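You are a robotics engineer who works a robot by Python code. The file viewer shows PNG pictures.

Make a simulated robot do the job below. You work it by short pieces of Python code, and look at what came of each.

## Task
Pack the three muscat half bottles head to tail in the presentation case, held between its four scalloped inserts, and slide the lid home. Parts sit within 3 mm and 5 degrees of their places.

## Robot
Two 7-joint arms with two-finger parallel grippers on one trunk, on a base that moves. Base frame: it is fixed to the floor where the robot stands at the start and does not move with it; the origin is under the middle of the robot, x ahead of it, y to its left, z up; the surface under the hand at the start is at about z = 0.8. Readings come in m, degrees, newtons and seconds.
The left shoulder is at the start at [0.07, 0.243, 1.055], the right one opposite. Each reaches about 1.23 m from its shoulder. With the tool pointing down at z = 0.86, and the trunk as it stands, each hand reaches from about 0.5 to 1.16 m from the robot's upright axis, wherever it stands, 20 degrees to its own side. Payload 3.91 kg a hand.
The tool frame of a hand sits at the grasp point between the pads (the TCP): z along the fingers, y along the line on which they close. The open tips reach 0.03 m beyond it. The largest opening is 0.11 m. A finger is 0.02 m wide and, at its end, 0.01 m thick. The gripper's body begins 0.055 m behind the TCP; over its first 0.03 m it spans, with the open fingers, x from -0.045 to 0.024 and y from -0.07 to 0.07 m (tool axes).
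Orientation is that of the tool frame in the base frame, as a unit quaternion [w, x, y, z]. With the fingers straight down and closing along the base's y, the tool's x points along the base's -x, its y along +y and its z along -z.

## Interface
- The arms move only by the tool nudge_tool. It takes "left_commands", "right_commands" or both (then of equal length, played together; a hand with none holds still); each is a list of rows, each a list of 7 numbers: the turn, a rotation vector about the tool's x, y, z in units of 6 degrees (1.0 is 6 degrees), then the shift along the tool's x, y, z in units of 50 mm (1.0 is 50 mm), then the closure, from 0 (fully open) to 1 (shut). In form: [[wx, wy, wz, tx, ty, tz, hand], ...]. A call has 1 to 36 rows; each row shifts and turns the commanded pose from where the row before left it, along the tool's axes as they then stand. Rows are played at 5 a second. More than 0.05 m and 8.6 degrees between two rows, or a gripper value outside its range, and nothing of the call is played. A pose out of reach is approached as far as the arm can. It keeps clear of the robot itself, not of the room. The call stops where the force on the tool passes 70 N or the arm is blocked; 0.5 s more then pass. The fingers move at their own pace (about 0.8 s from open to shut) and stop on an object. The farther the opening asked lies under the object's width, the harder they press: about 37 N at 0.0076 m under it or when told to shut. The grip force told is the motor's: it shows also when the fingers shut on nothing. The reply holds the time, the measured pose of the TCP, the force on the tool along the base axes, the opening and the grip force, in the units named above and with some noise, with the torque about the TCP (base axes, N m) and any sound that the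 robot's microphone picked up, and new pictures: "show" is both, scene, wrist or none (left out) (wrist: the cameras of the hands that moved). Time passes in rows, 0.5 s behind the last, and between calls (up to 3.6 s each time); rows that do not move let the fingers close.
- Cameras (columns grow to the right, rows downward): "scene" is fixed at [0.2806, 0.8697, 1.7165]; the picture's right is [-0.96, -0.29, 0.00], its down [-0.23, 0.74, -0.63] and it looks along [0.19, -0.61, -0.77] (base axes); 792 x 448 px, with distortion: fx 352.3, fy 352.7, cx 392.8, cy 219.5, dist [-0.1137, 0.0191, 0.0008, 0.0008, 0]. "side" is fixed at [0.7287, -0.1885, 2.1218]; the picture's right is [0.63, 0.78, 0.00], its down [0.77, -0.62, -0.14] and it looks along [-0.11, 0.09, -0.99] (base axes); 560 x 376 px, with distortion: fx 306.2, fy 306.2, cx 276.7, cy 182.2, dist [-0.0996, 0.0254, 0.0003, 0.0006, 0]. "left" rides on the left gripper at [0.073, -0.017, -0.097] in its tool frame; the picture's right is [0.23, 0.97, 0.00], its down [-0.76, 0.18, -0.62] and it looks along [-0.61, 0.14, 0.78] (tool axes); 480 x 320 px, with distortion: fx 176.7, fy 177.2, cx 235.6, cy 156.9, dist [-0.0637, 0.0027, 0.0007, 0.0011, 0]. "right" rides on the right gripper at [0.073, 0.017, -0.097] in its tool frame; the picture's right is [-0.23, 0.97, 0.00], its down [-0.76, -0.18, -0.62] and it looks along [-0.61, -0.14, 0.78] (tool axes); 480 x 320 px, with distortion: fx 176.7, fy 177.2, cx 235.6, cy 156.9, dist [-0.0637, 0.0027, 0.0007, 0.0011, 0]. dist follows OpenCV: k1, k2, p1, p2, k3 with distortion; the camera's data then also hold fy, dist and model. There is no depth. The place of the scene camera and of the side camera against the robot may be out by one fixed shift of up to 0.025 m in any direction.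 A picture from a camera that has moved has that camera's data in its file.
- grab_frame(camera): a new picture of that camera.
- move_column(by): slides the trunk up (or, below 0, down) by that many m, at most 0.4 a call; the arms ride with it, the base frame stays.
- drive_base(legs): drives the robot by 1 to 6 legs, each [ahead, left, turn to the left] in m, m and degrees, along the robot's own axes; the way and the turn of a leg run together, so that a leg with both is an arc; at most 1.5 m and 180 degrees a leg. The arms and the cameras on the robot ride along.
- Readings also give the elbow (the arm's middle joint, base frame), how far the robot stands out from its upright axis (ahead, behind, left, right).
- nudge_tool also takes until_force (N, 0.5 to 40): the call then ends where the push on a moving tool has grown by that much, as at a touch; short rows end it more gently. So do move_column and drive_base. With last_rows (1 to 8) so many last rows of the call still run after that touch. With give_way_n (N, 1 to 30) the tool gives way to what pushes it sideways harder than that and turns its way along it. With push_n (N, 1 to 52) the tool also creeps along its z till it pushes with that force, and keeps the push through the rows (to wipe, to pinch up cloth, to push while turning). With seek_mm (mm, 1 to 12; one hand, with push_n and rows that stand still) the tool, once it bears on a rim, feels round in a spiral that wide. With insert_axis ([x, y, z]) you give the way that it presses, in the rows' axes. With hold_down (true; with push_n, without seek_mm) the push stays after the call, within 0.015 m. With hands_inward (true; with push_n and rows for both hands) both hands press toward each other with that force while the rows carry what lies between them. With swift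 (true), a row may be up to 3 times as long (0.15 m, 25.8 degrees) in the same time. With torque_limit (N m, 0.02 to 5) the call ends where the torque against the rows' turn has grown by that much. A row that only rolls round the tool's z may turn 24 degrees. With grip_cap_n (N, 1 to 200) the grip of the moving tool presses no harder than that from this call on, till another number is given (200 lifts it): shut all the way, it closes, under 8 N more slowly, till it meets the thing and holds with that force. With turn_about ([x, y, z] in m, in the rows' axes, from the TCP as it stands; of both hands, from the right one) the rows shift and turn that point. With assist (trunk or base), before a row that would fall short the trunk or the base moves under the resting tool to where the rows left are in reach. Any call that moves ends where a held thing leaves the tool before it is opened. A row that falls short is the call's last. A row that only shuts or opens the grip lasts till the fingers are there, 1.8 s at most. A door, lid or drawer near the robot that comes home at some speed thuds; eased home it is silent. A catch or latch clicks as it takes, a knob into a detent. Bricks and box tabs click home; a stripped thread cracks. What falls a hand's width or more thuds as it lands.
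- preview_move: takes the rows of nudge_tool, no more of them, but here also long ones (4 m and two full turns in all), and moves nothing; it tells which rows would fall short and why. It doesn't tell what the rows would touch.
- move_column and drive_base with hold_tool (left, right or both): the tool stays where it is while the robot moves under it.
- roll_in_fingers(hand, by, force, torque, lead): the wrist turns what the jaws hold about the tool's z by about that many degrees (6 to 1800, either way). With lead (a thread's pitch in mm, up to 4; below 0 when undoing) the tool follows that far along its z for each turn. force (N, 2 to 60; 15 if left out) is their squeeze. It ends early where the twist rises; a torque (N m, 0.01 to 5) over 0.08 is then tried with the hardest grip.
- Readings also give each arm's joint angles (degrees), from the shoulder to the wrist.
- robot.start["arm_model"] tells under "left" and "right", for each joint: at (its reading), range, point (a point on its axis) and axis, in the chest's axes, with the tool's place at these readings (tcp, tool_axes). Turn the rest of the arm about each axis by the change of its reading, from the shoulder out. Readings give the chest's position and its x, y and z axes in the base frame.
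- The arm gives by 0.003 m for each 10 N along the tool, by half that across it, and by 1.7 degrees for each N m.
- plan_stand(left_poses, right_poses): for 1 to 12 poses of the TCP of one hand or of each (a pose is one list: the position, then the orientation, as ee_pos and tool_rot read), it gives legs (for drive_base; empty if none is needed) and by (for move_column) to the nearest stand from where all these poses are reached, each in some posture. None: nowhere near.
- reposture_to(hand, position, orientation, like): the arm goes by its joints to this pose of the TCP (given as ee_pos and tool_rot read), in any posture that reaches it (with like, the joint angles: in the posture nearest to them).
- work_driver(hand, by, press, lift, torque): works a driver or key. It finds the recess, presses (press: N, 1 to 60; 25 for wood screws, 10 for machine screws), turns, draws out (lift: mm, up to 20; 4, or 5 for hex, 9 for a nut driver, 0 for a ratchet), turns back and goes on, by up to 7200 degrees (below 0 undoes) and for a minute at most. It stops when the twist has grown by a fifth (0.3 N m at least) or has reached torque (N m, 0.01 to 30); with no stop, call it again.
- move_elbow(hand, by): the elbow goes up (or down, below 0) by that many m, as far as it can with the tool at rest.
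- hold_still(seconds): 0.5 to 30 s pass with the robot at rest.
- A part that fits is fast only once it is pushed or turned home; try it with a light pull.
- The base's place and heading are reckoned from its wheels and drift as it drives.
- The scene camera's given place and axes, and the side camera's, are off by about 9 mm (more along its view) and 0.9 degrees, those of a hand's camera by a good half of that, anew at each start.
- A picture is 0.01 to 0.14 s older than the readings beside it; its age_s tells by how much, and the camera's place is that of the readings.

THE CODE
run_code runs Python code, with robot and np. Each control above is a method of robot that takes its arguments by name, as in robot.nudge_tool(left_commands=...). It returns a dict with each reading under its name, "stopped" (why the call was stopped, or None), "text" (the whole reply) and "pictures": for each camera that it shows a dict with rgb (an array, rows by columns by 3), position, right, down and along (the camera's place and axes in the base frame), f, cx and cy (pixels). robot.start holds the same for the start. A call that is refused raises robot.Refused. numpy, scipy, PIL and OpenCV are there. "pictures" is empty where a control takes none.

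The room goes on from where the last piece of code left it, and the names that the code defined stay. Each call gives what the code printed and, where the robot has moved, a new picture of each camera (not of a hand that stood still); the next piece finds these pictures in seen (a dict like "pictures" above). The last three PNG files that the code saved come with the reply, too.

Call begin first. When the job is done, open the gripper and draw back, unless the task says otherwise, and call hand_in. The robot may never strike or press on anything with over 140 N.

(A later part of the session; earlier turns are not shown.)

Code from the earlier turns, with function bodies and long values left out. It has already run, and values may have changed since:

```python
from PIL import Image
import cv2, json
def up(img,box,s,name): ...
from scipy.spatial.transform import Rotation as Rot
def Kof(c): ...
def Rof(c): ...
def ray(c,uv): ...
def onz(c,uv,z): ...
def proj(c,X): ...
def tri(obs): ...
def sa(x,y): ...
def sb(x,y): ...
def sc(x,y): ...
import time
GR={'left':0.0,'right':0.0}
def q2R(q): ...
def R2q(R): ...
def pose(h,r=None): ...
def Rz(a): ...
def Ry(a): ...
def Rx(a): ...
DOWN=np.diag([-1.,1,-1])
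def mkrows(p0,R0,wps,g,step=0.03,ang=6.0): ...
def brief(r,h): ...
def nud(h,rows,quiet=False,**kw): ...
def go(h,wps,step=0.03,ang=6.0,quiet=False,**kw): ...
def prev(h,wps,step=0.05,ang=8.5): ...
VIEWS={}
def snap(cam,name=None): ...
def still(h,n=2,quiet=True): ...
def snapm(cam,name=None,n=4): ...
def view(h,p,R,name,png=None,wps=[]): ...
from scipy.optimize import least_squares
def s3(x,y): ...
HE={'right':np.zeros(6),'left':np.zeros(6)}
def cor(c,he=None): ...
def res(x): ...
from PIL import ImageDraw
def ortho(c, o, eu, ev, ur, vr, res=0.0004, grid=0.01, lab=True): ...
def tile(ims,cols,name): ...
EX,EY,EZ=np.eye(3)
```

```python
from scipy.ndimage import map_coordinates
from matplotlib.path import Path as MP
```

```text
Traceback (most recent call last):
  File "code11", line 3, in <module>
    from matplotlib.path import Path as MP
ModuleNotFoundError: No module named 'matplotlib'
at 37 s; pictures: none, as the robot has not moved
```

```python
from scipy.ndimage import map_coordinates
def fproj(c,X):
    Y=(X-c['position'])@Rof(c); z=np.maximum(Y[...,2],1e-3); x=Y[...,0]/z;y=Y[...,1]/z
    k1,k2,p1,p2,_=c['dist']; r2=x*x+y*y; f=1+k1*r2+k2*r2*r2
    mx=c['f']*(x*f+2*p1*x*y+p2*(r2+2*x*x))+c['cx']; my=c['fy']*(y*f+p1*(r2+2*y*y)+2*p2*x*y)+c['cy']
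    mx=np.where((r2>5)|(Y[...,2]<0.01),-100,mx)
    return np.stack([mx,my],-1)
GM=np.zeros((320,480),np.uint8)
cv2.fillPoly(GM,[(np.array([(130,960),(225,775),(280,665),(310,620),(335,615),(420,480),(450,465),(480,410),(512,402),(540,458),(480,620),(1010,543),(918,385),(920,320),(955,312),(1003,362),(1035,365),(1170,503),(1190,505),(1238,562),(1220,600),(1280,680),(1440,930),(1440,960)])/3).astype(np.int32)],1)
GM=cv2.dilate(GM,np.ones((9,9),np.uint8))
def xf(cx,cy,th,P): return np.array(P,float)@Rz(np.degrees(th)).T+np.array([cx,cy,0])
def occluded(o,X,boxes,eps=0.0012):
    occ=np.zeros(len(X),bool)
    for (cx,cy,th,lo,hi) in boxes:
        R=Rz(np.degrees(th)); oo=(o-[cx,cy,0])@R; XX=(X-[cx,cy,0])@R; d=XX-oo; d[np.abs(d)<1e-9]=1e-9
        t0=(np.array(lo)+eps-oo)/d; t1=(np.array(hi)-eps-oo)/d
        tn=np.minimum(t0,t1).max(1); tf=np.maximum(t0,t1).min(1)
        occ|=(tn<tf)&(tn<1)&(tf>0)
    return occ
def case_model(m):
    L=m['L']/2;W=m['W']/2;H=m['H'];w=W-m['ts'];l=L-m['tf'];zf=m['zf'];Hn=m['Hn'];ln=L-m['tn']
    S={}
    for s,n in((1,'L'),(-1,'R')):
        S['out'+n]=((-L,s*W,H),(L,s*W,H))
        S['in'+n]=((m['a']+0.01,s*w,H),(m['b']-0.01,s*w,H))
        S['floor'+n]=((-ln,s*w,zf),(l,s*w,zf))
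        S['vF'+n]=((L,s*W,H),(L,s*W,zf))
        S['vN'+n]=((-L,s*W,H),(-L,s*W,zf))
        S['endN'+n]=((-L,s*W,H),(-L,s*(W-0.006),H))
        for k in'ab':
            for e in(-1,1): S[f'sl{k}{e}{n}']=((m[k]+e*m['w'+k]/2,s*w,zf+0.012),(m[k]+e*m['w'+k]/2,s*w,Hn-0.004))
    S['outF']=((L,-W,H),(L,W,H));S['inF']=((l,-w,H),(l,w,H))
    S['outN']=((-L,-w,Hn),(-L,w,Hn));S['inN']=((-ln,-w,Hn),(-ln,w,Hn))
    f=(m['cx'],m['cy'],m['th'])
    B=[(*f,(-L,w,.8),(L,W,H)),(*f,(-L,-W,.8),(L,-w,H)),(*f,(l,-W,.8),(L,W,H)),(*f,(-L,-W,.8),(-ln,W,Hn))]
    return {k:xf(*f,v) for k,v in S.items()},B
def ins_model(m,ids=(1,2,3,4)):
    S={};B=[]
    for i in ids:
        f=(m[f'x{i}'],m[f'y{i}'],m[f'th{i}']);t=m['tA' if i in(2,3) else 'tB']/2;l=m['il']/2;h=m['hU' if i in(1,3) else 'hL']
        spans=[(-l,l)] if i in(1,3) else([(-0.034,-0.017),(0.017,0.034)] if i==2 else[(-l,-0.081),(-0.049,-0.031),(0.031,0.049),(0.081,l)])
        for j,(a,b) in enumerate(spans):
            for e in(-1,1): S[f'i{i}_{j}_{e}']=xf(*f,((e*t,a,h),(e*t,b,h)))
        for e in(-1,1): S[f'i{i}end{e}']=xf(*f,((-t,e*l,h),(t,e*l,h)))
        B.append((*f,(-t,-l,.8),(t,l,h)))
    return S,B
def full_model(m):
    S,B=case_model(m);S2,B2=ins_model(m);S.update(S2);return S,B+B2
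def overlay(c,S,B=None,box=(0,0,480,240),s=3):
    c=cor(c); im=Image.fromarray(c['rgb']).crop(box);im=im.resize((im.width*s,im.height*s),Image.BICUBIC);d=ImageDraw.Draw(im)
    for k,(a,b) in S.items():
        n=max(3,int(np.linalg.norm(b-a)/0.002));X=a+np.linspace(0,1,n)[:,None]*(b-a);uv=fproj(c,X)
        if B: uv=uv[~occluded(c['position'],X,B)]
        for u,v in uv:
            x=(u-box[0]+.5)*s-.5;y=(v-box[1]+.5)*s-.5;d.point([(x,y)],fill=(255,0,0))
    return im
def find_edges(c,S,B,rng=2.0,thr=3.0,mask=GM,sp=4.0):
    img=c['rgb'].astype(float);out=[];ts=np.arange(-rng-1,rng+1.01,0.25);Hh,Ww=img.shape[:2]
    for k,(a,b) in S.items():
        X=a+np.linspace(0,1,20)[:,None]*(b-a);uv=fproj(c,X);uv=uv[uv[:,0]>-50]
        if len(uv)<2: continue
        ln=np.linalg.norm(np.diff(uv,axis=0),axis=1).sum();n=max(1,min(60,int(ln/sp)))
        if ln<3: continue
        tt=(np.arange(n)+.5)/n;X=a+tt[:,None]*(b-a);uv=fproj(c,X);tg=fproj(c,X+1e-3*(b-a))-uv
        tg/=np.linalg.norm(tg,axis=1)[:,None]+1e-12;nr=np.c_[-tg[:,1],tg[:,0]]
        ok=(uv[:,0]>4)&(uv[:,0]<Ww-5)&(uv[:,1]>4)&(uv[:,1]<Hh-5)&~occluded(c['position'],X,B)
        for i in np.where(ok)[0]:
            if mask is not None and mask[int(uv[i,1]),int(uv[i,0])]: continue
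            pts=uv[i]+ts[:,None,None]*nr[i]+np.array([-1.5,-.5,.5,1.5])[None,:,None]*tg[i]*min(1,ln/6)
            pr=np.stack([map_coordinates(img[...,ch],[pts[...,1],pts[...,0]],order=1,mode='nearest').mean(1) for ch in range(3)],1)
            g=np.linalg.norm(pr[4:]-pr[:-4],axis=1)/1.732;tm=ts[2:-2]
            g=np.convolve(g,[.25,.5,.25],'same')
            pk=[j for j in range(2,len(g)-2) if g[j]>=g[j-1] and g[j]>g[j+1] and g[j]>thr]
            if not pk: continue
            j=max(pk,key=lambda j:g[j]*np.exp(-(tm[j]/rng)**2))
            off=tm[j]+0.25*0.5*(g[j-1]-g[j+1])/(g[j-1]-2*g[j]+g[j+1]-1e-9)
            out.append((k,tt[i],uv[i]+off*nr[i],nr[i],g[j]))
    return out
M=dict(cx=0.5645,cy=-0.275,th=-0.005,L=0.270,W=0.219,H=0.8985,ts=0.011,tf=0.011,tn=0.011,zf=0.815,Hn=0.889,a=-0.078,b=0.078,wa=0.011,wb=0.0075,
 tA=0.010,tB=0.006,il=0.203,hU=0.846,hL=0.846)
for i,(x,y) in enumerate([(0.7785,-0.383),(0.8325,-0.385),(0.886,-0.3865),(0.939,-0.388)]): M[f'x{i+1}']=x;M[f'y{i+1}']=y;M[f'th{i+1}']=-0.033
S,B=full_model(M)
tile([overlay(VIEWS[v],S,B) for v in['v5','v9']],1,'a.png')
tile([overlay(VIEWS[v],S,B) for v in['v0','v6']],1,'b.png')
```

```text
at 37 s; pictures: a.png, b.png
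```

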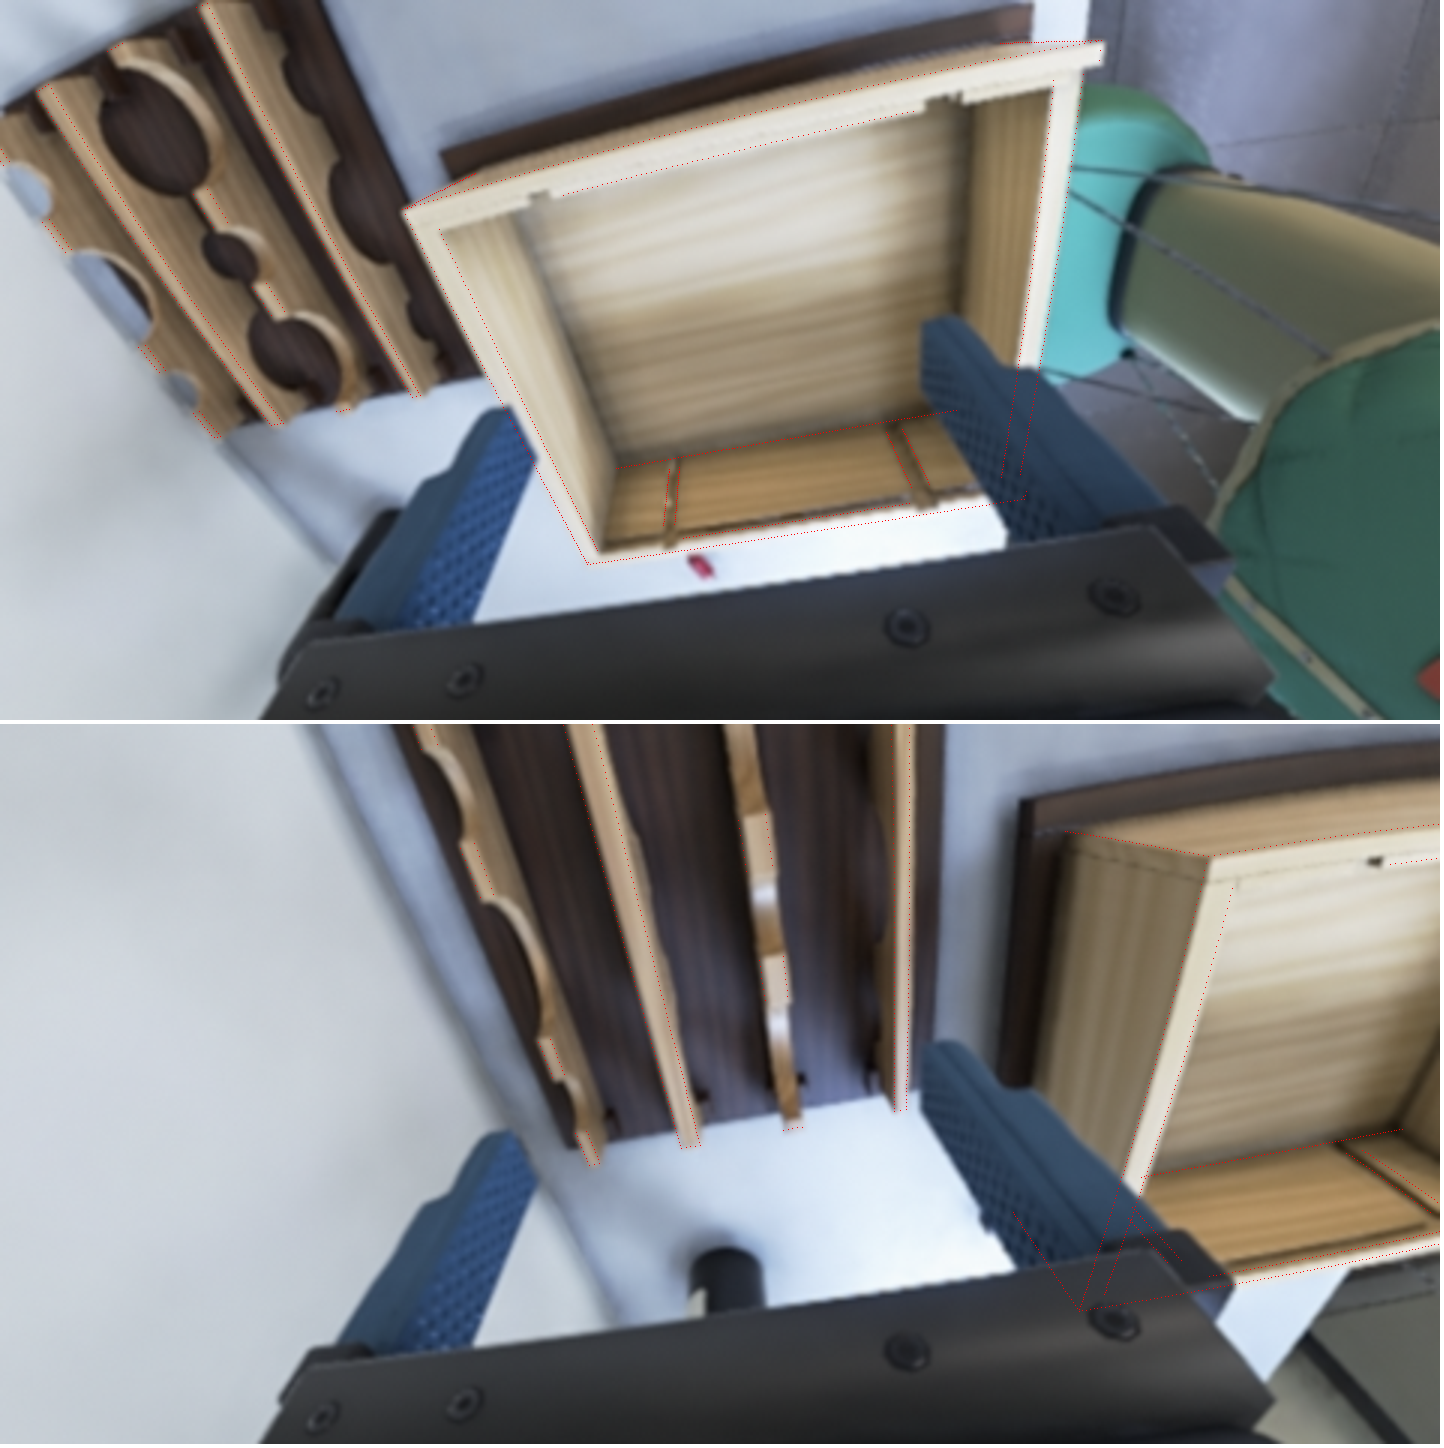

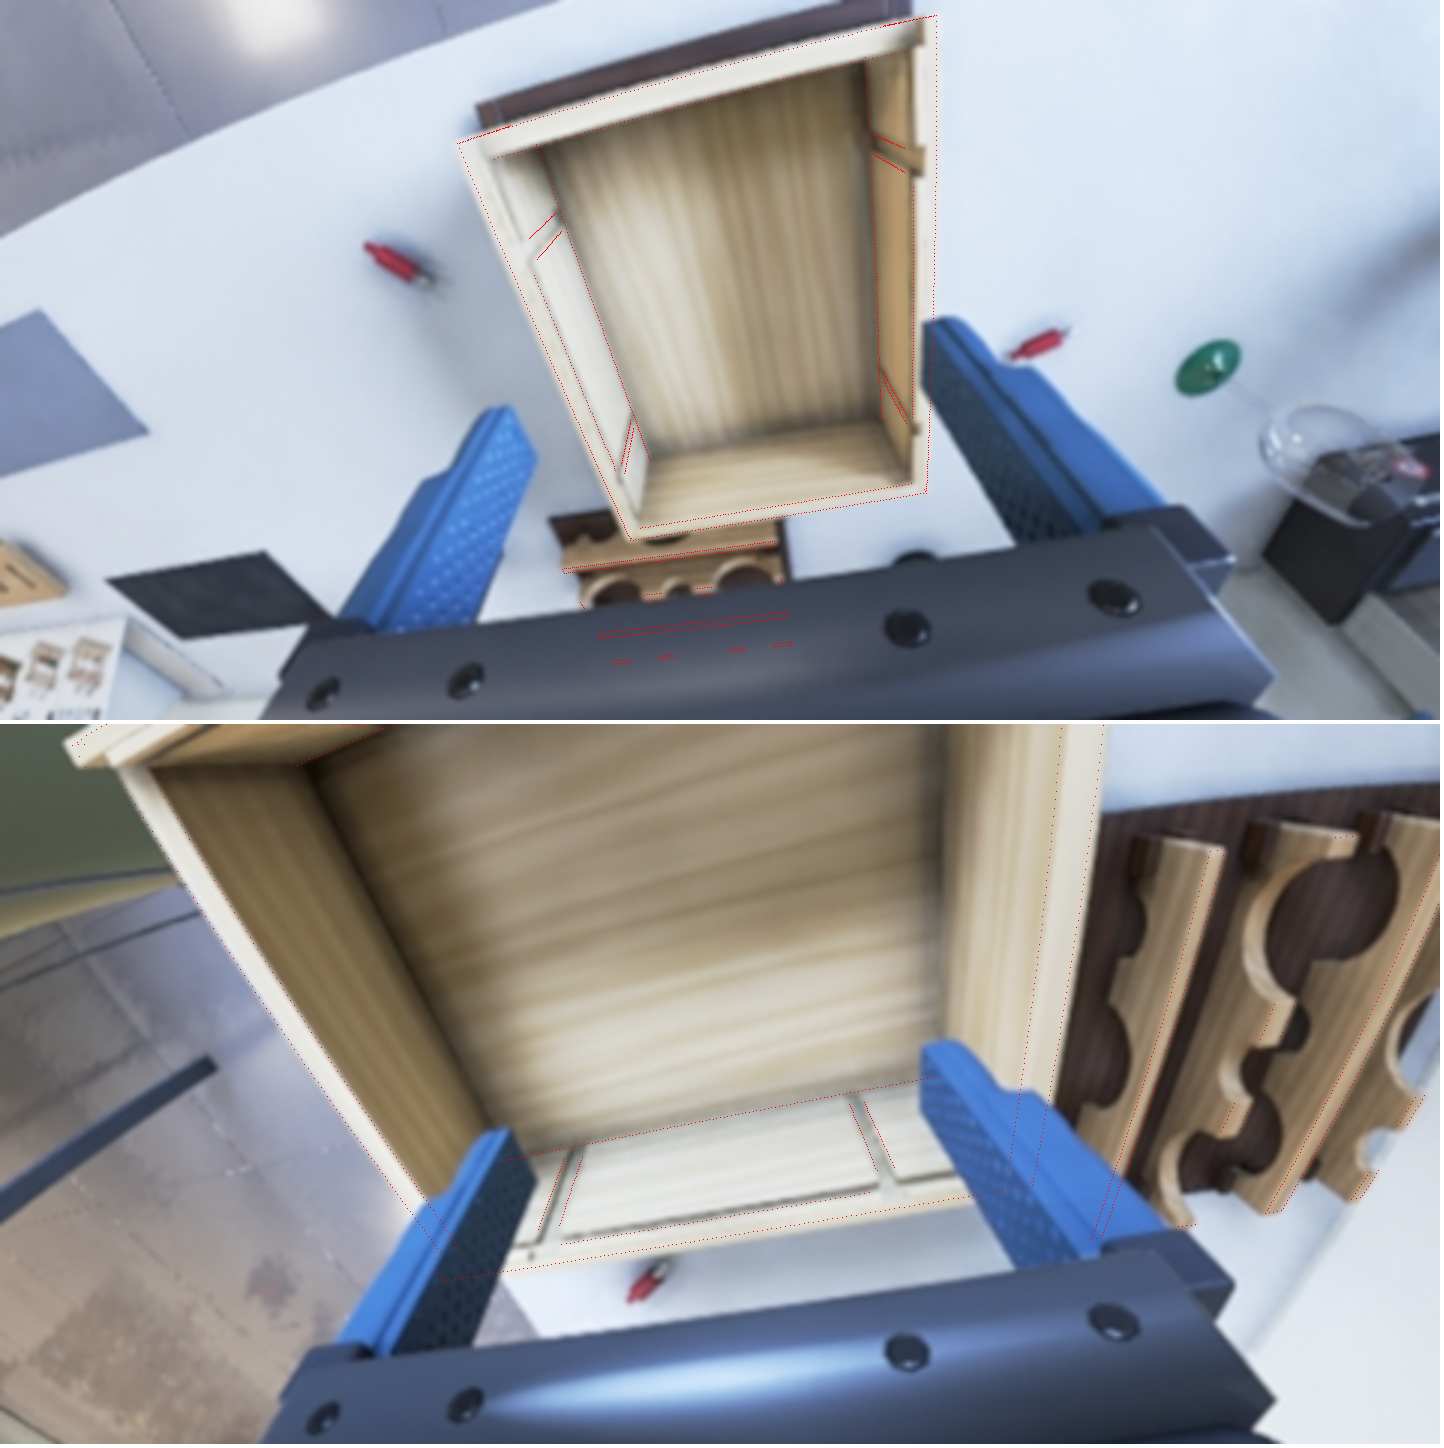

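```python
CM={'right':(np.array([0.073,0.017,-0.097]),None),'left':(np.array([0.073,-0.017,-0.097]),None)}
Rm=Rot.from_matrix([VIEWS[v]['tR'].T@Rof(VIEWS[v]) for v in VIEWS]).mean().as_matrix()
CM['right']=(np.mean([c['tR'].T@(c['position']-c['tp']) for c in VIEWS.values()],0),Rm)
def viaTCP(c):
    d=dict(c);t,Rm=CM[c['hand']];d['position']=c['tp']+c['tR']@t;d['right'],d['down'],d['along']=(c['tR']@Rm).T;return d
def pert(c,dv):
    d=dict(c);d['position']=c['position']+dv[:3];d['right'],d['down'],d['along']=(Rot.from_rotvec(dv[3:]).as_matrix()@Rof(c)).T;return d
def edgefit(M,keys,model,views,fit_he=True,pv=None,iters=3,rngs=(2,1.5,1.2),mask=GM,thr=3.0,verbose=True,prior={}):
    M=dict(M);vs=list(views);hand=views[vs[0]].get('hand','right');he=HE[hand].copy();DV=np.zeros((len(vs),6))
    for it in range(iters):
        S,B=model(M)
        E={v:find_edges(pert(cor(views[v],he),DV[j]),S,B,rngs[min(it,len(rngs)-1)],thr,mask if 'hand' in views[v] else None) for j,v in enumerate(vs)}
        sk=list(S);idx={k:i for i,k in enumerate(sk)}
        EE={v:(np.array([idx[e[0]] for e in E[v]],int),np.array([e[1] for e in E[v]]),np.array([e[2] for e in E[v]]),np.array([e[3] for e in E[v]]),np.array([min(1,e[4]/12)**.5 for e in E[v]])) for v in vs}
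        def unpack(x):
            m=dict(M);m.update(zip(keys,x[:len(keys)]));x=x[len(keys):]
            h=he
            if fit_he: h=x[:6];x=x[6:]
            return m,h,(x.reshape(-1,6) if pv else DV)
        def res(x,split=False):
            m,h,dv=unpack(x);S,_=model(m);A=np.array([S[k] for k in sk]);o=[]
            for j,v in enumerate(vs):
                i,t,p,n,w=EE[v]
                if len(i)==0: o.append(np.zeros(0));continue
                X=A[i,0]+t[:,None]*(A[i,1]-A[i,0]);o.append(((fproj(pert(cor(views[v],h),dv[j]),X)-p)*n).sum(1)*w)
            if split: return o
            if fit_he:o+=[h[:3]/0.005*.3,h[3:]/0.01*.3]
            if pv:o+=[(dv/np.array([pv[0]]*3+[np.radians(pv[1])]*3)).ravel()*.6]
            o.append(np.array([(m[k]-M0[k])/prior.get(k,0.02)*.3 for k in keys]))
            return np.concatenate(o)
        if it==0:M0=dict(M)
        x0=np.r_[[M[k] for k in keys],he if fit_he else[],DV.ravel() if pv else[]]
        s=least_squares(res,x0,loss='soft_l1',f_scale=0.3,x_scale=0.003,max_nfev=25)
        M,he,DV=unpack(s.x)
    o=res(s.x,True)
    if verbose:
        print('rms',{v:(len(r),round(float(np.sqrt(np.mean(r**2))),2) if len(r) else 0) for v,r in zip(vs,o)},'med',np.median(np.abs(np.concatenate(o))).round(3))
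        print({k:round(float(np.degrees(M[k]) if k.startswith(('th','ro','pi')) else M[k]*1000),2) for k in keys})
        if fit_he: print('he',he[:3]*1000,np.degrees(he[3:]))
        if pv: print(np.c_[DV[:,:3]*1000,np.degrees(DV[:,3:])].round(2))
    return M,he,DV
t0=time.time()
M1,he1,_=edgefit(M,list(M),full_model,VIEWS)
M2,he2,_=edgefit(M,list(M),full_model,{v:viaTCP(c) for v,c in VIEWS.items()})
print(time.time()-t0)
```

```text
rms {'v0': (272, 0.44), 'v1': (157, 0.37), 'v2': (223, 0.69), 'v3': (286, 0.63), 'v4': (233, 0.53), 'v5': (391, 0.48), 'v6': (343, 0.42), 'v7': (265, 0.56), 'v8': (171, 0.34), 'v9': (268, 0.48)} med 0.3
{'cx': 564.75, 'cy': -274.47, 'th': -0.3, 'L': 271.2, 'W': 218.88, 'H': 1016.51, 'ts': 11.92, 'tf': 11.43, 'tn': 11.45, 'zf': 935.3, 'Hn': 1004.81, 'a': -77.27, 'b': 76.29, 'wa': 13.68, 'wb': 6.96, 'tA': 11.1, 'tB': 6.66, 'il': 207.2, 'hU': 962.21, 'hL': 962.12, 'x1': 777.87, 'y1': -383.33, 'th1': -2.07, 'x2': 831.89, 'y2': -385.26, 'th2': -2.18, 'x3': 885.53, 'y3': -386.66, 'th3': -2.15, 'x4': 939.71, 'y4': -389.8, 'th4': -2.23}
he [  0.1545  73.0462 -90.1273] [-0.3438 -0.2849 -0.2814]
rms {'v0': (265, 0.5), 'v1': (183, 0.38), 'v2': (221, 0.49), 'v3': (247, 0.84), 'v4': (187, 0.44), 'v5': (404, 0.47), 'v6': (265, 0.59), 'v7': (274, 0.38), 'v8': (160, 0.4), 'v9': (263, 0.35)} med 0.286
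{'cx': 562.97, 'cy': -275.04, 'th': -0.31, 'L': 271.0, 'W': 221.92, 'H': 922.17, 'ts': 12.91, 'tf': 11.52, 'tn': 11.6, 'zf': 840.27, 'Hn': 910.16, 'a': -77.28, 'b': 76.69, 'wa': 11.12, 'wb': 6.83, 'tA': 11.07, 'tB': 6.4, 'il': 205.15, 'hU': 869.01, 'hL': 868.66, 'x1': 776.49, 'y1': -383.82, 'th1': -2.01, 'x2': 830.49, 'y2': -385.03, 'th2': -2.15, 'x3': 884.01, 'y3': -386.65, 'th3': -2.09, 'x4': 938.35, 'y4': -388.11, 'th4': -1.89}
he [ -0.1407  15.2862 -17.1932] [-0.0299 -0.2619 -0.2962]
24.26730966567993
at 37 s; pictures: none, as the robot has not moved
```

```python
view('right',(0.66,-0.30,1.02),Rz(90)@DOWN,'v10')
view('right',(0.60,-0.33,1.0),Rx(-30)@Rz(90)@DOWN,'v11','a.png')
view('right',(0.62,-0.29,0.98),Ry(30)@DOWN,'v12','b.png',wps=[((0.62,-0.3,1.02),DOWN)])
view('right',(0.55,-0.26,0.99),Rx(25)@DOWN,'v13','c.png')
```

```text
[39s] right p=[ 0.6592 -0.3009  1.0214] z=[-0.     0.003 -1.   ] y=[-1.    -0.003 -0.   ] F=[0.2, -0.3, -0.1] T=[-0.01, -0.03, 0.02] w=0.1101 gf=0.0 stop=None
[42s] right p=[ 0.6007 -0.3302  0.9993] z=[ 0.008 -0.501 -0.865] y=[-1.    -0.005 -0.006] F=[-0.2, -0.7, -0.1] T=[0.0, -0.01, 0.01] w=0.1101 gf=0.0 stop=None
[47s] right p=[ 0.6208 -0.2901  0.9798] z=[-0.506  0.001 -0.863] y=[ 0.002  1.    -0.001] F=[-0.4, -0.9, -0.3] T=[0.0, 0.0, -0.01] w=0.1101 gf=0.1 stop=None
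[49s] right p=[ 0.5486 -0.2605  0.9909] z=[ 0.002  0.42  -0.908] y=[-0.002  0.908  0.42 ] F=[0.1, 0.0, -0.4] T=[-0.03, 0.0, -0.03] w=0.1101 gf=0.1 stop=None
at 49 s; pictures: scene, right, side, a.png, b.png, c.png
```

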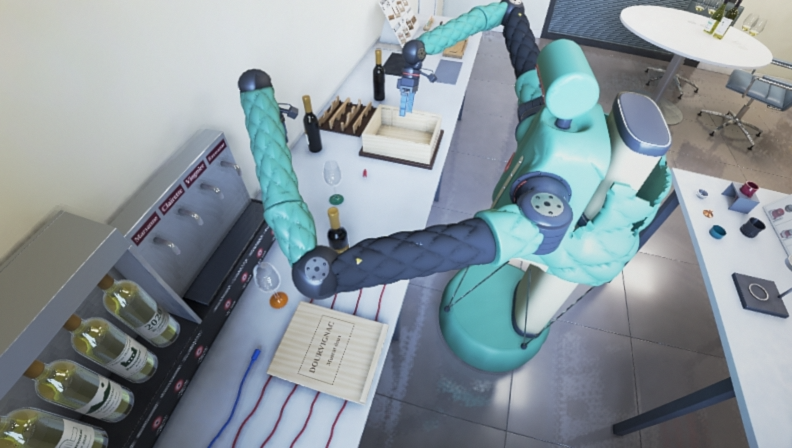

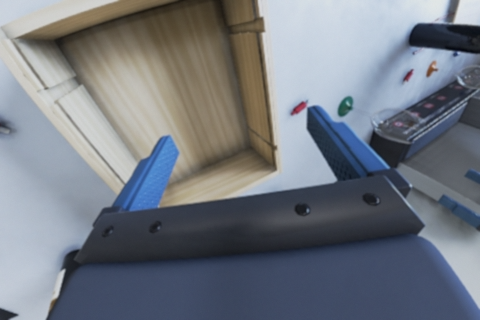

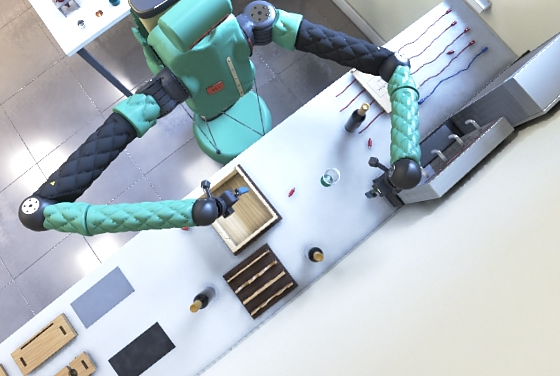

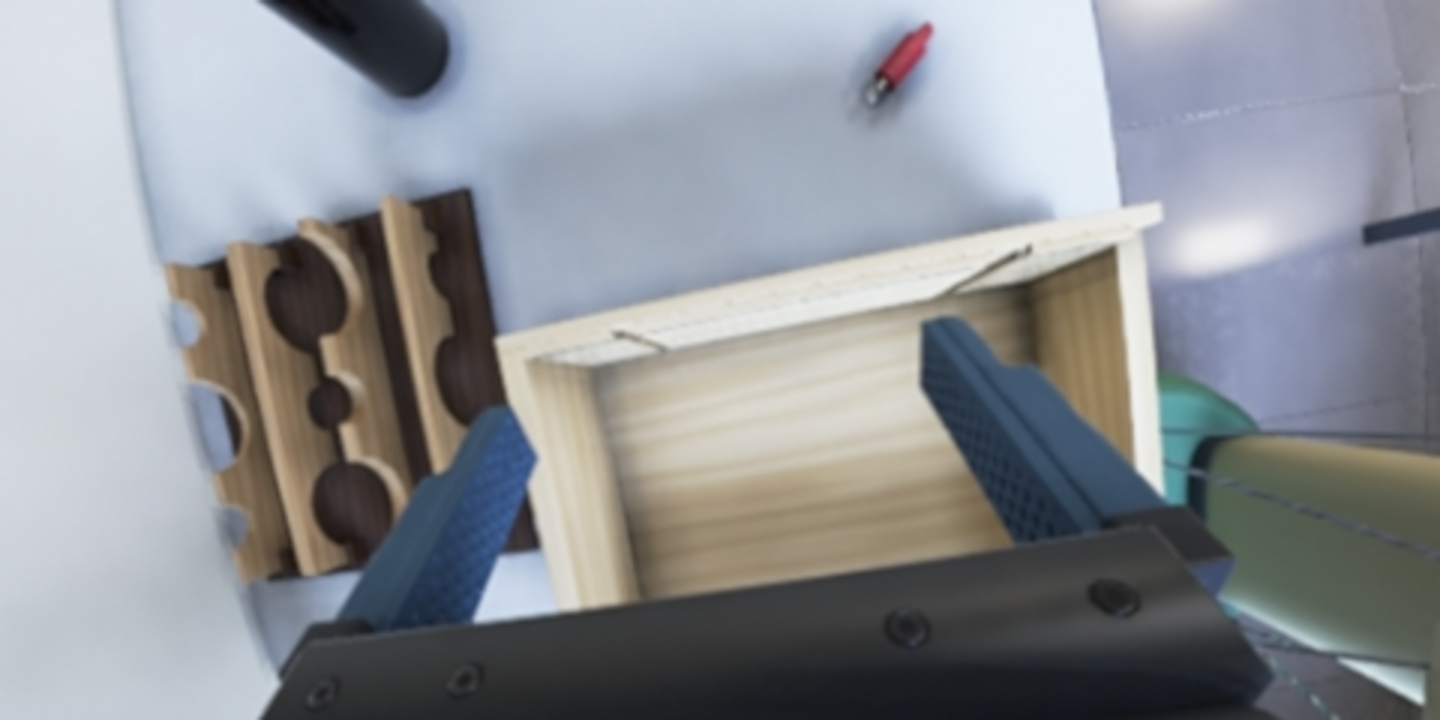

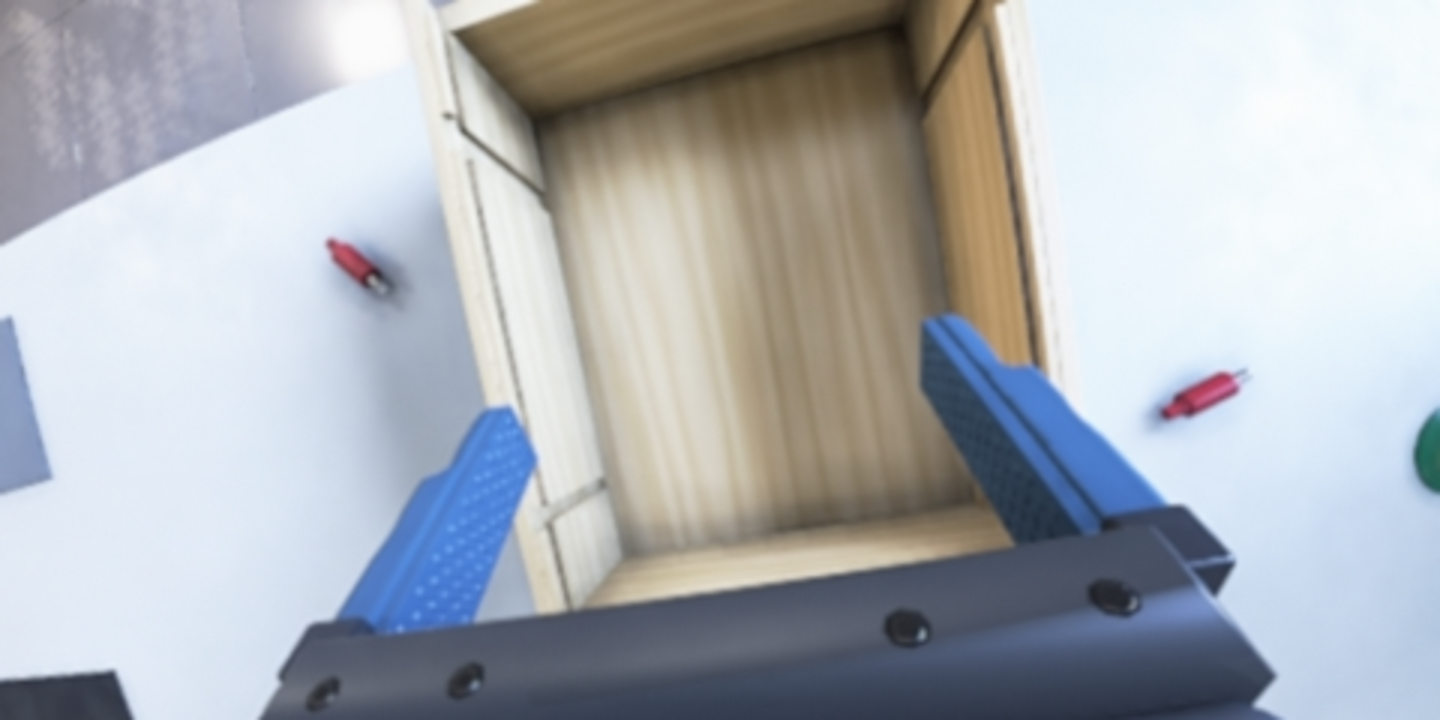

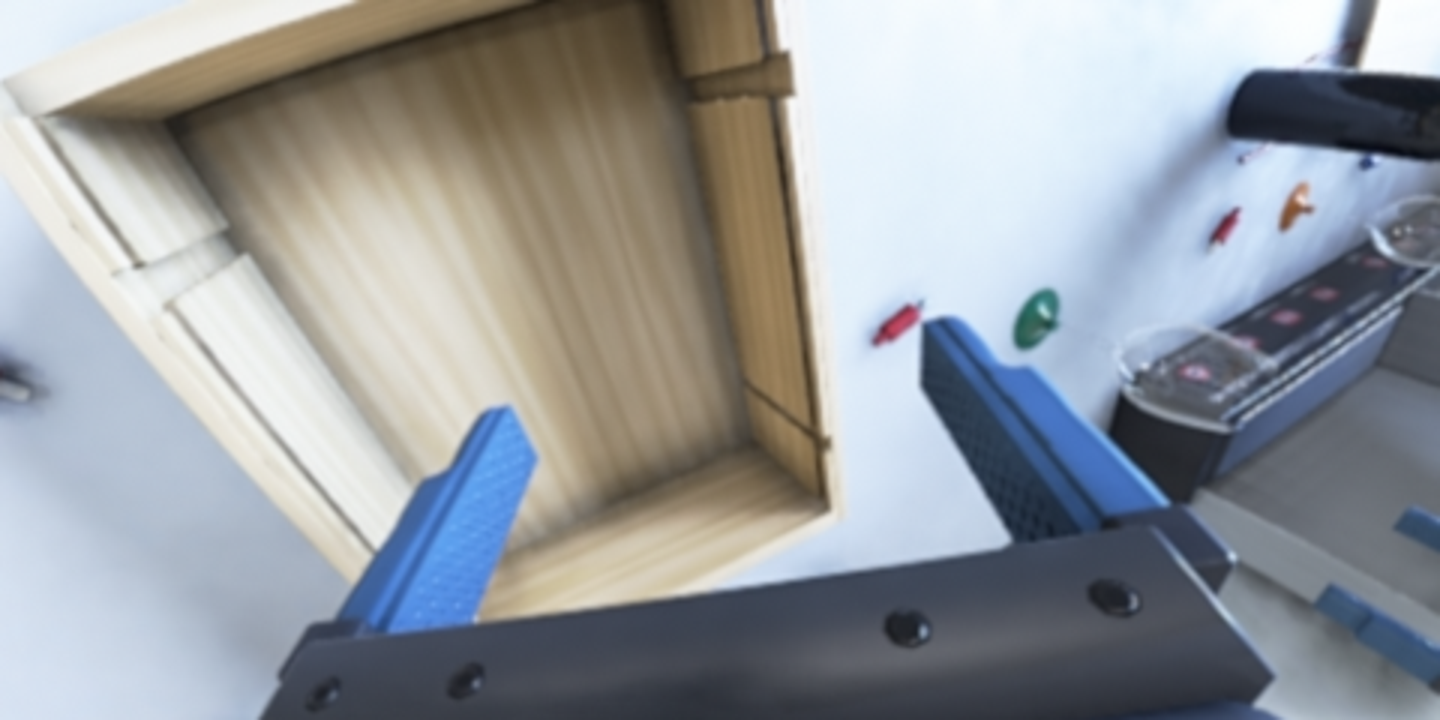

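```python
go('right',[((0.62,-0.28,1.02),DOWN)])
t0=time.time()
M.update(wa=0.0115,wb=0.0075,tA=0.0105,tB=0.0063,il=0.205,ts=0.012,W=0.22,Hn=0.887)
M1,he1,DV1=edgefit(M,list(M),full_model,VIEWS,pv=(0.001,0.15),rngs=(2.5,1.5,1.2))
print(time.time()-t0)
for j,v in enumerate(VIEWS):
    c=VIEWS[v];c2=viaTCP(c); print(v,((c2['position']-c['position'])*1000).round(1),Rot.from_matrix(Rof(c2)@Rof(c).T).as_rotvec(degrees=True).round(2))
```

```text
[51s] right p=[ 0.6202 -0.2807  1.0194] z=[ 0.     0.004 -1.   ] y=[0.002 1.    0.004] F=[1.5, -0.2, -0.6] T=[-0.03, 0.0, 0.05] w=0.1101 gf=0.1 stop=None
rms {'v0': (310, 0.33), 'v1': (210, 0.4), 'v2': (255, 0.45), 'v3': (312, 0.25), 'v4': (232, 0.38), 'v5': (382, 0.31), 'v6': (350, 0.32), 'v7': (277, 0.32), 'v8': (172, 0.29), 'v9': (278, 0.34), 'v10': (403, 0.35), 'v11': (313, 0.31), 'v12': (166, 0.36), 'v13': (215, 0.29)} med 0.16
{'cx': 563.61, 'cy': -274.44, 'th': 0.06, 'L': 269.95, 'W': 222.89, 'H': 899.34, 'ts': 12.85, 'tf': 11.6, 'tn': 11.31, 'zf': 816.09, 'Hn': 887.91, 'a': -78.11, 'b': 76.48, 'wa': 10.85, 'wb': 6.81, 'tA': 11.13, 'tB': 6.75, 'il': 206.44, 'hU': 844.91, 'hL': 844.69, 'x1': 777.11, 'y1': -381.47, 'th1': -1.68, 'x2': 831.4, 'y2': -382.77, 'th2': -1.75, 'x3': 884.97, 'y3': -384.18, 'th3': -1.9, 'x4': 939.25, 'y4': -385.87, 'th4': -1.98}
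he [-0.4039 -0.2333  1.1155] [-0.2365  0.1097 -0.5036]
[[ 0.53  0.1  -0.73 -0.13 -0.01 -0.03]
 [ 0.36  2.8   0.48 -0.57  0.17  0.02]
 [ 0.49  0.    2.69 -0.04  0.34  0.06]
 [ 0.61 -0.83  0.29  0.05  0.03  0.03]
 [-0.55  3.39 -0.31 -0.29  0.15 -0.03]
 [ 0.24 -1.93 -0.41  0.12  0.02  0.02]
 [-2.14  0.74 -1.18  0.02 -0.04 -0.07]
 [ 0.17 -0.36  0.48  0.41  0.37 -0.13]
 [-0.18  0.73  1.12  0.17 -0.    0.  ]
 [-0.05  0.02  0.27  0.14 -0.2   0.06]
 [-0.34  1.49 -1.02  0.09  0.07 -0.01]
 [ 0.05 -1.13  0.15  0.38 -0.11  0.05]
 [-0.01 -0.32 -0.37  0.06  0.12 -0.03]
 [-1.34 -1.6  -0.07  0.12 -0.11 -0.01]]
37.85479187965393
v0 [ 0.4 -0.5  0.9] [-0.06  0.09 -0.13]
v1 [ 0.3  0.2 -0.3] [-0.04  0.   -0.06]
v2 [-0.3 -0.6  0.5] [-0.06  0.08 -0.05]
v3 [ 0.2 -2.1  2.1] [ 0.13  0.07 -0.09]
v4 [-3.   0.7 -0.4] [0.14 0.04 0.02]
v5 [ 0.2 -1.1 -0.6] [-0.01  0.18  0.14]
v6 [-1.6 -1.8 -2.1] [ 0.06 -0.04  0.  ]
v7 [-1.8 -0.9 -0.2] [-0.05 -0.02  0.02]
v8 [-0.9  0.5  0.1] [-0.1  -0.06  0.06]
v9 [-1.1  0.3  0.2] [-0.14 -0.1   0.09]
v10 [-1.5  0.9 -0. ] [0.08 0.19 0.01]
v11 [-1.5 -0.9  0.3] [ 0.12 -0.13 -0.01]
v12 [0.8 0.6 0.5] [ 0.08  0.01 -0.07]
v13 [-1.3 -1.3  1.6] [-0.    0.04 -0.05]
at 51 s; pictures: scene, right, side
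```

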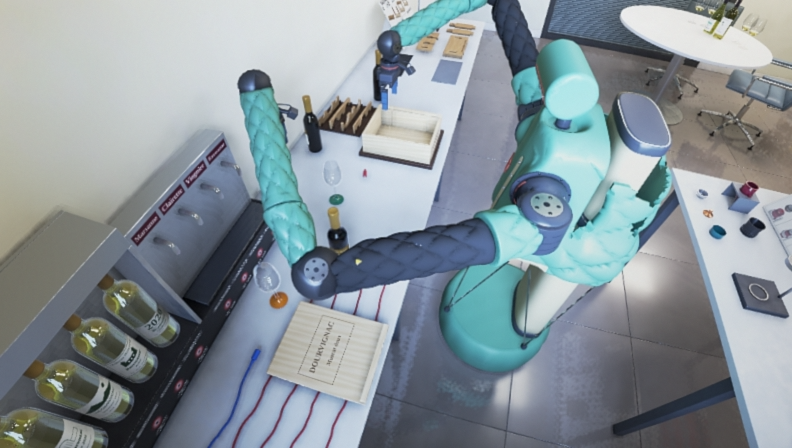

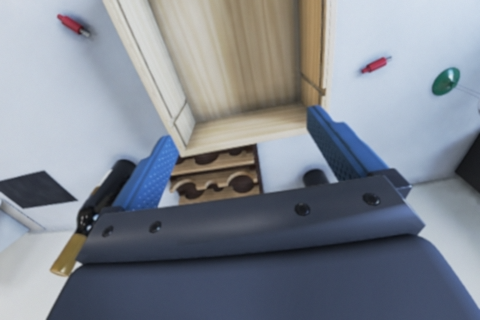

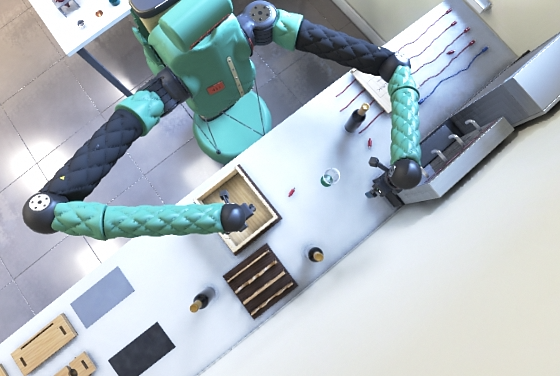

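```python
HE['right']=he1.copy(); M=dict(M1)
def intool(c):
    d=cor(c);d=dict(d);t,Rm=CM[c['hand']]
    he=HE[c['hand']]; d['position']=t+Rm@he[:3]; d['right'],d['down'],d['along']=(Rm@Rot.from_rotvec(he[3:]).as_matrix()).T; return d
ct=intool(VIEWS['v8']);print(ct['position'])
ortho(ct,(0.01,0,0),EY,EZ,(-0.1,0.1),(0.04,-0.09),0.00015).save('a.png')
ortho(ct,(0.024,0,0),EY,EZ,(-0.1,0.1),(0.0,-0.12),0.00015).save('b.png')
tile([ortho(VIEWS[v],(0,0,0.80),EX,EY,(0.9,1.1),(-0.1,-0.6),0.0008) for v in ['v7','v8','v9','v5','v11']],5,'c.png')
```

```text
[ 0.0723  0.0168 -0.0974]
at 51 s; pictures: a.png, b.png, c.png
```

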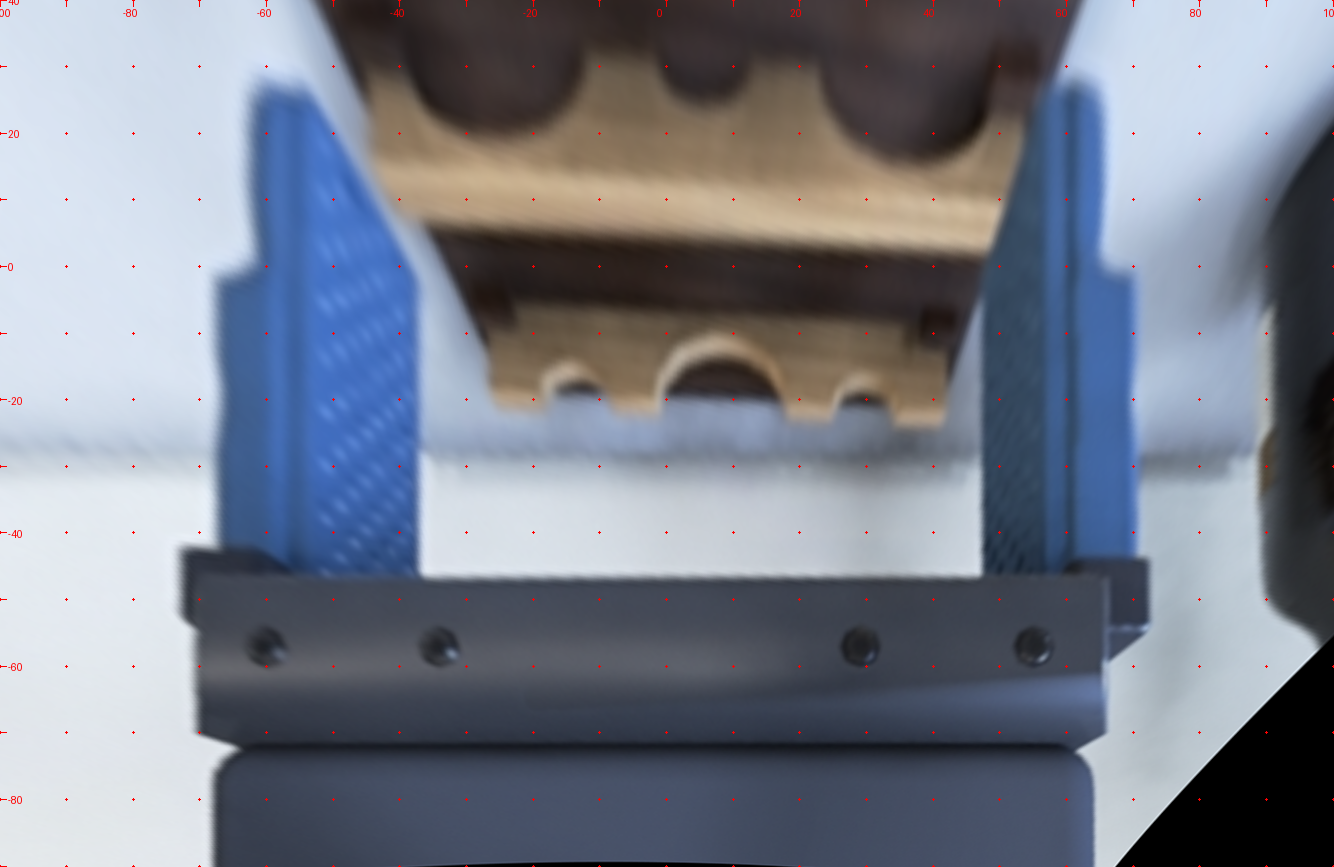

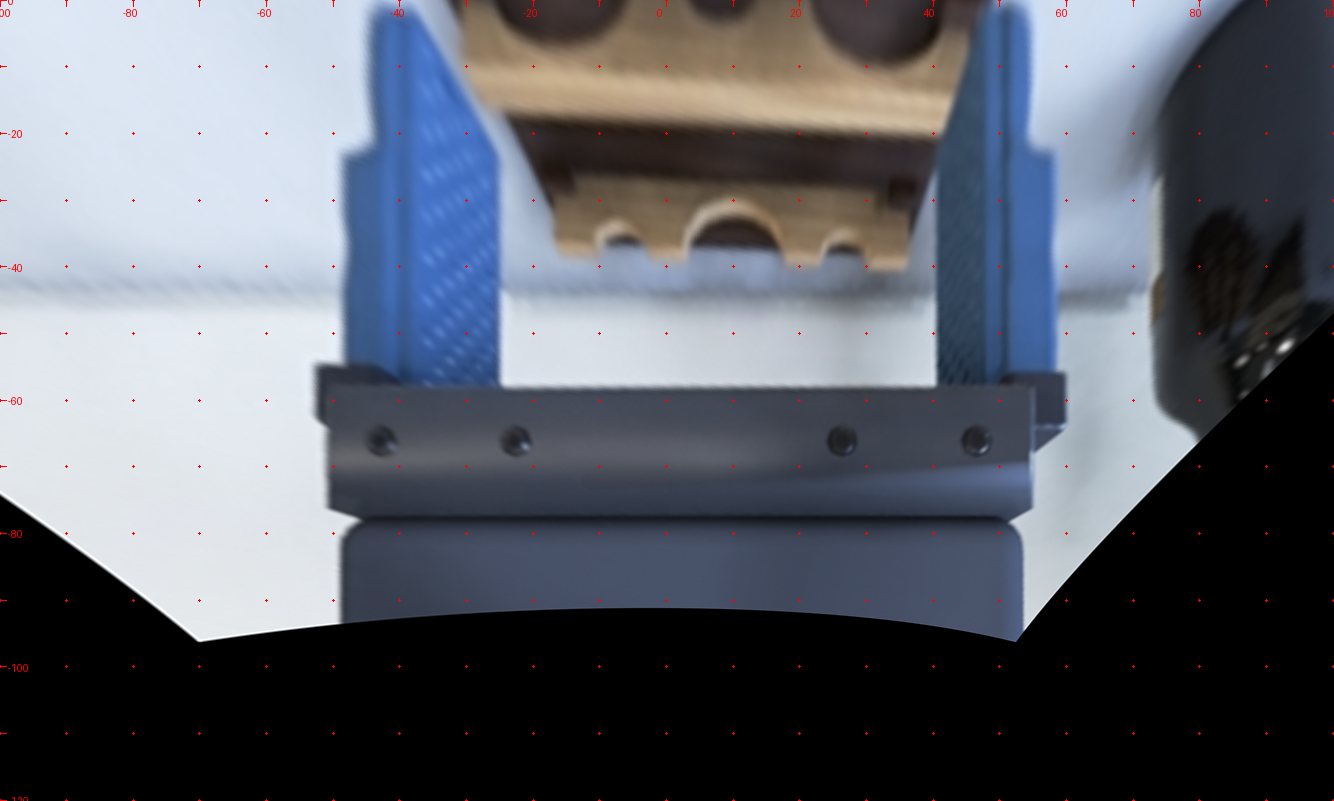

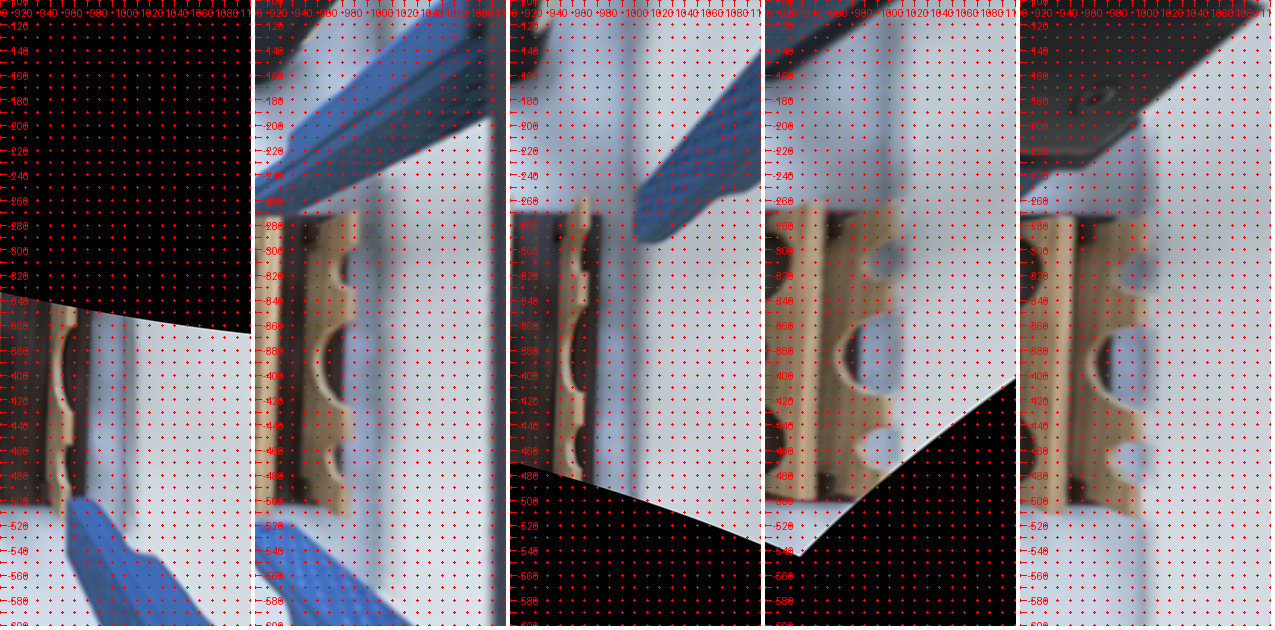

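```python
def tool_model(m,w=0.1101):
    S={}
    for s in(-1,1):
        S[f'far{s}']=np.array([(-0.01,s*w/2,-0.015),(-0.01,s*w/2,0.026)])
        S[f'tip{s}']=np.array([(-0.008,s*w/2,0.03),(0.008,s*w/2,0.03)])
    return S,[]
avg=np.mean([c['rgb'].astype(float) for c in VIEWS.values()],0)
sd=np.std([c['rgb'].astype(float) for c in VIEWS.values()],0).mean(2)
ct=intool(VIEWS['v8']); ct['rgb']=avg.astype(np.uint8)
S,_=tool_model(None)
for s in(-1,1):
    S[f'near{s}']=np.array([(0.01,s*0.055,-0.04),(0.01,s*0.055,0.03)])
    S[f'o{s}']=np.array([(0.01,s*0.065,0.0),(0.01,s*0.065,0.03)])
tile([overlay(ct,S,None,(100,95,200,215),7),overlay(ct,S,None,(295,95,395,215),7)],2,'a.png')
GR['right']=1.0
r=still('right',3,quiet=False)
c=snapm('right','closed',6); VIEWS.pop('closed'); CL=c
ct=intool(c)
ortho(ct,(0.01,0,0),EY,EZ,(-0.04,0.04),(0.04,-0.06),0.0001).save('b.png')
```

```text
[52s] right p=[ 0.62   -0.2804  1.0204] z=[ 0.  0. -1.] y=[0.002 1.    0.   ] F=[0.1, 0.6, -0.8] T=[0.02, 0.03, 0.0] w=0.0002 gf=28.7 stop=None
at 52 s; pictures: scene, right, side, a.png, b.png
```

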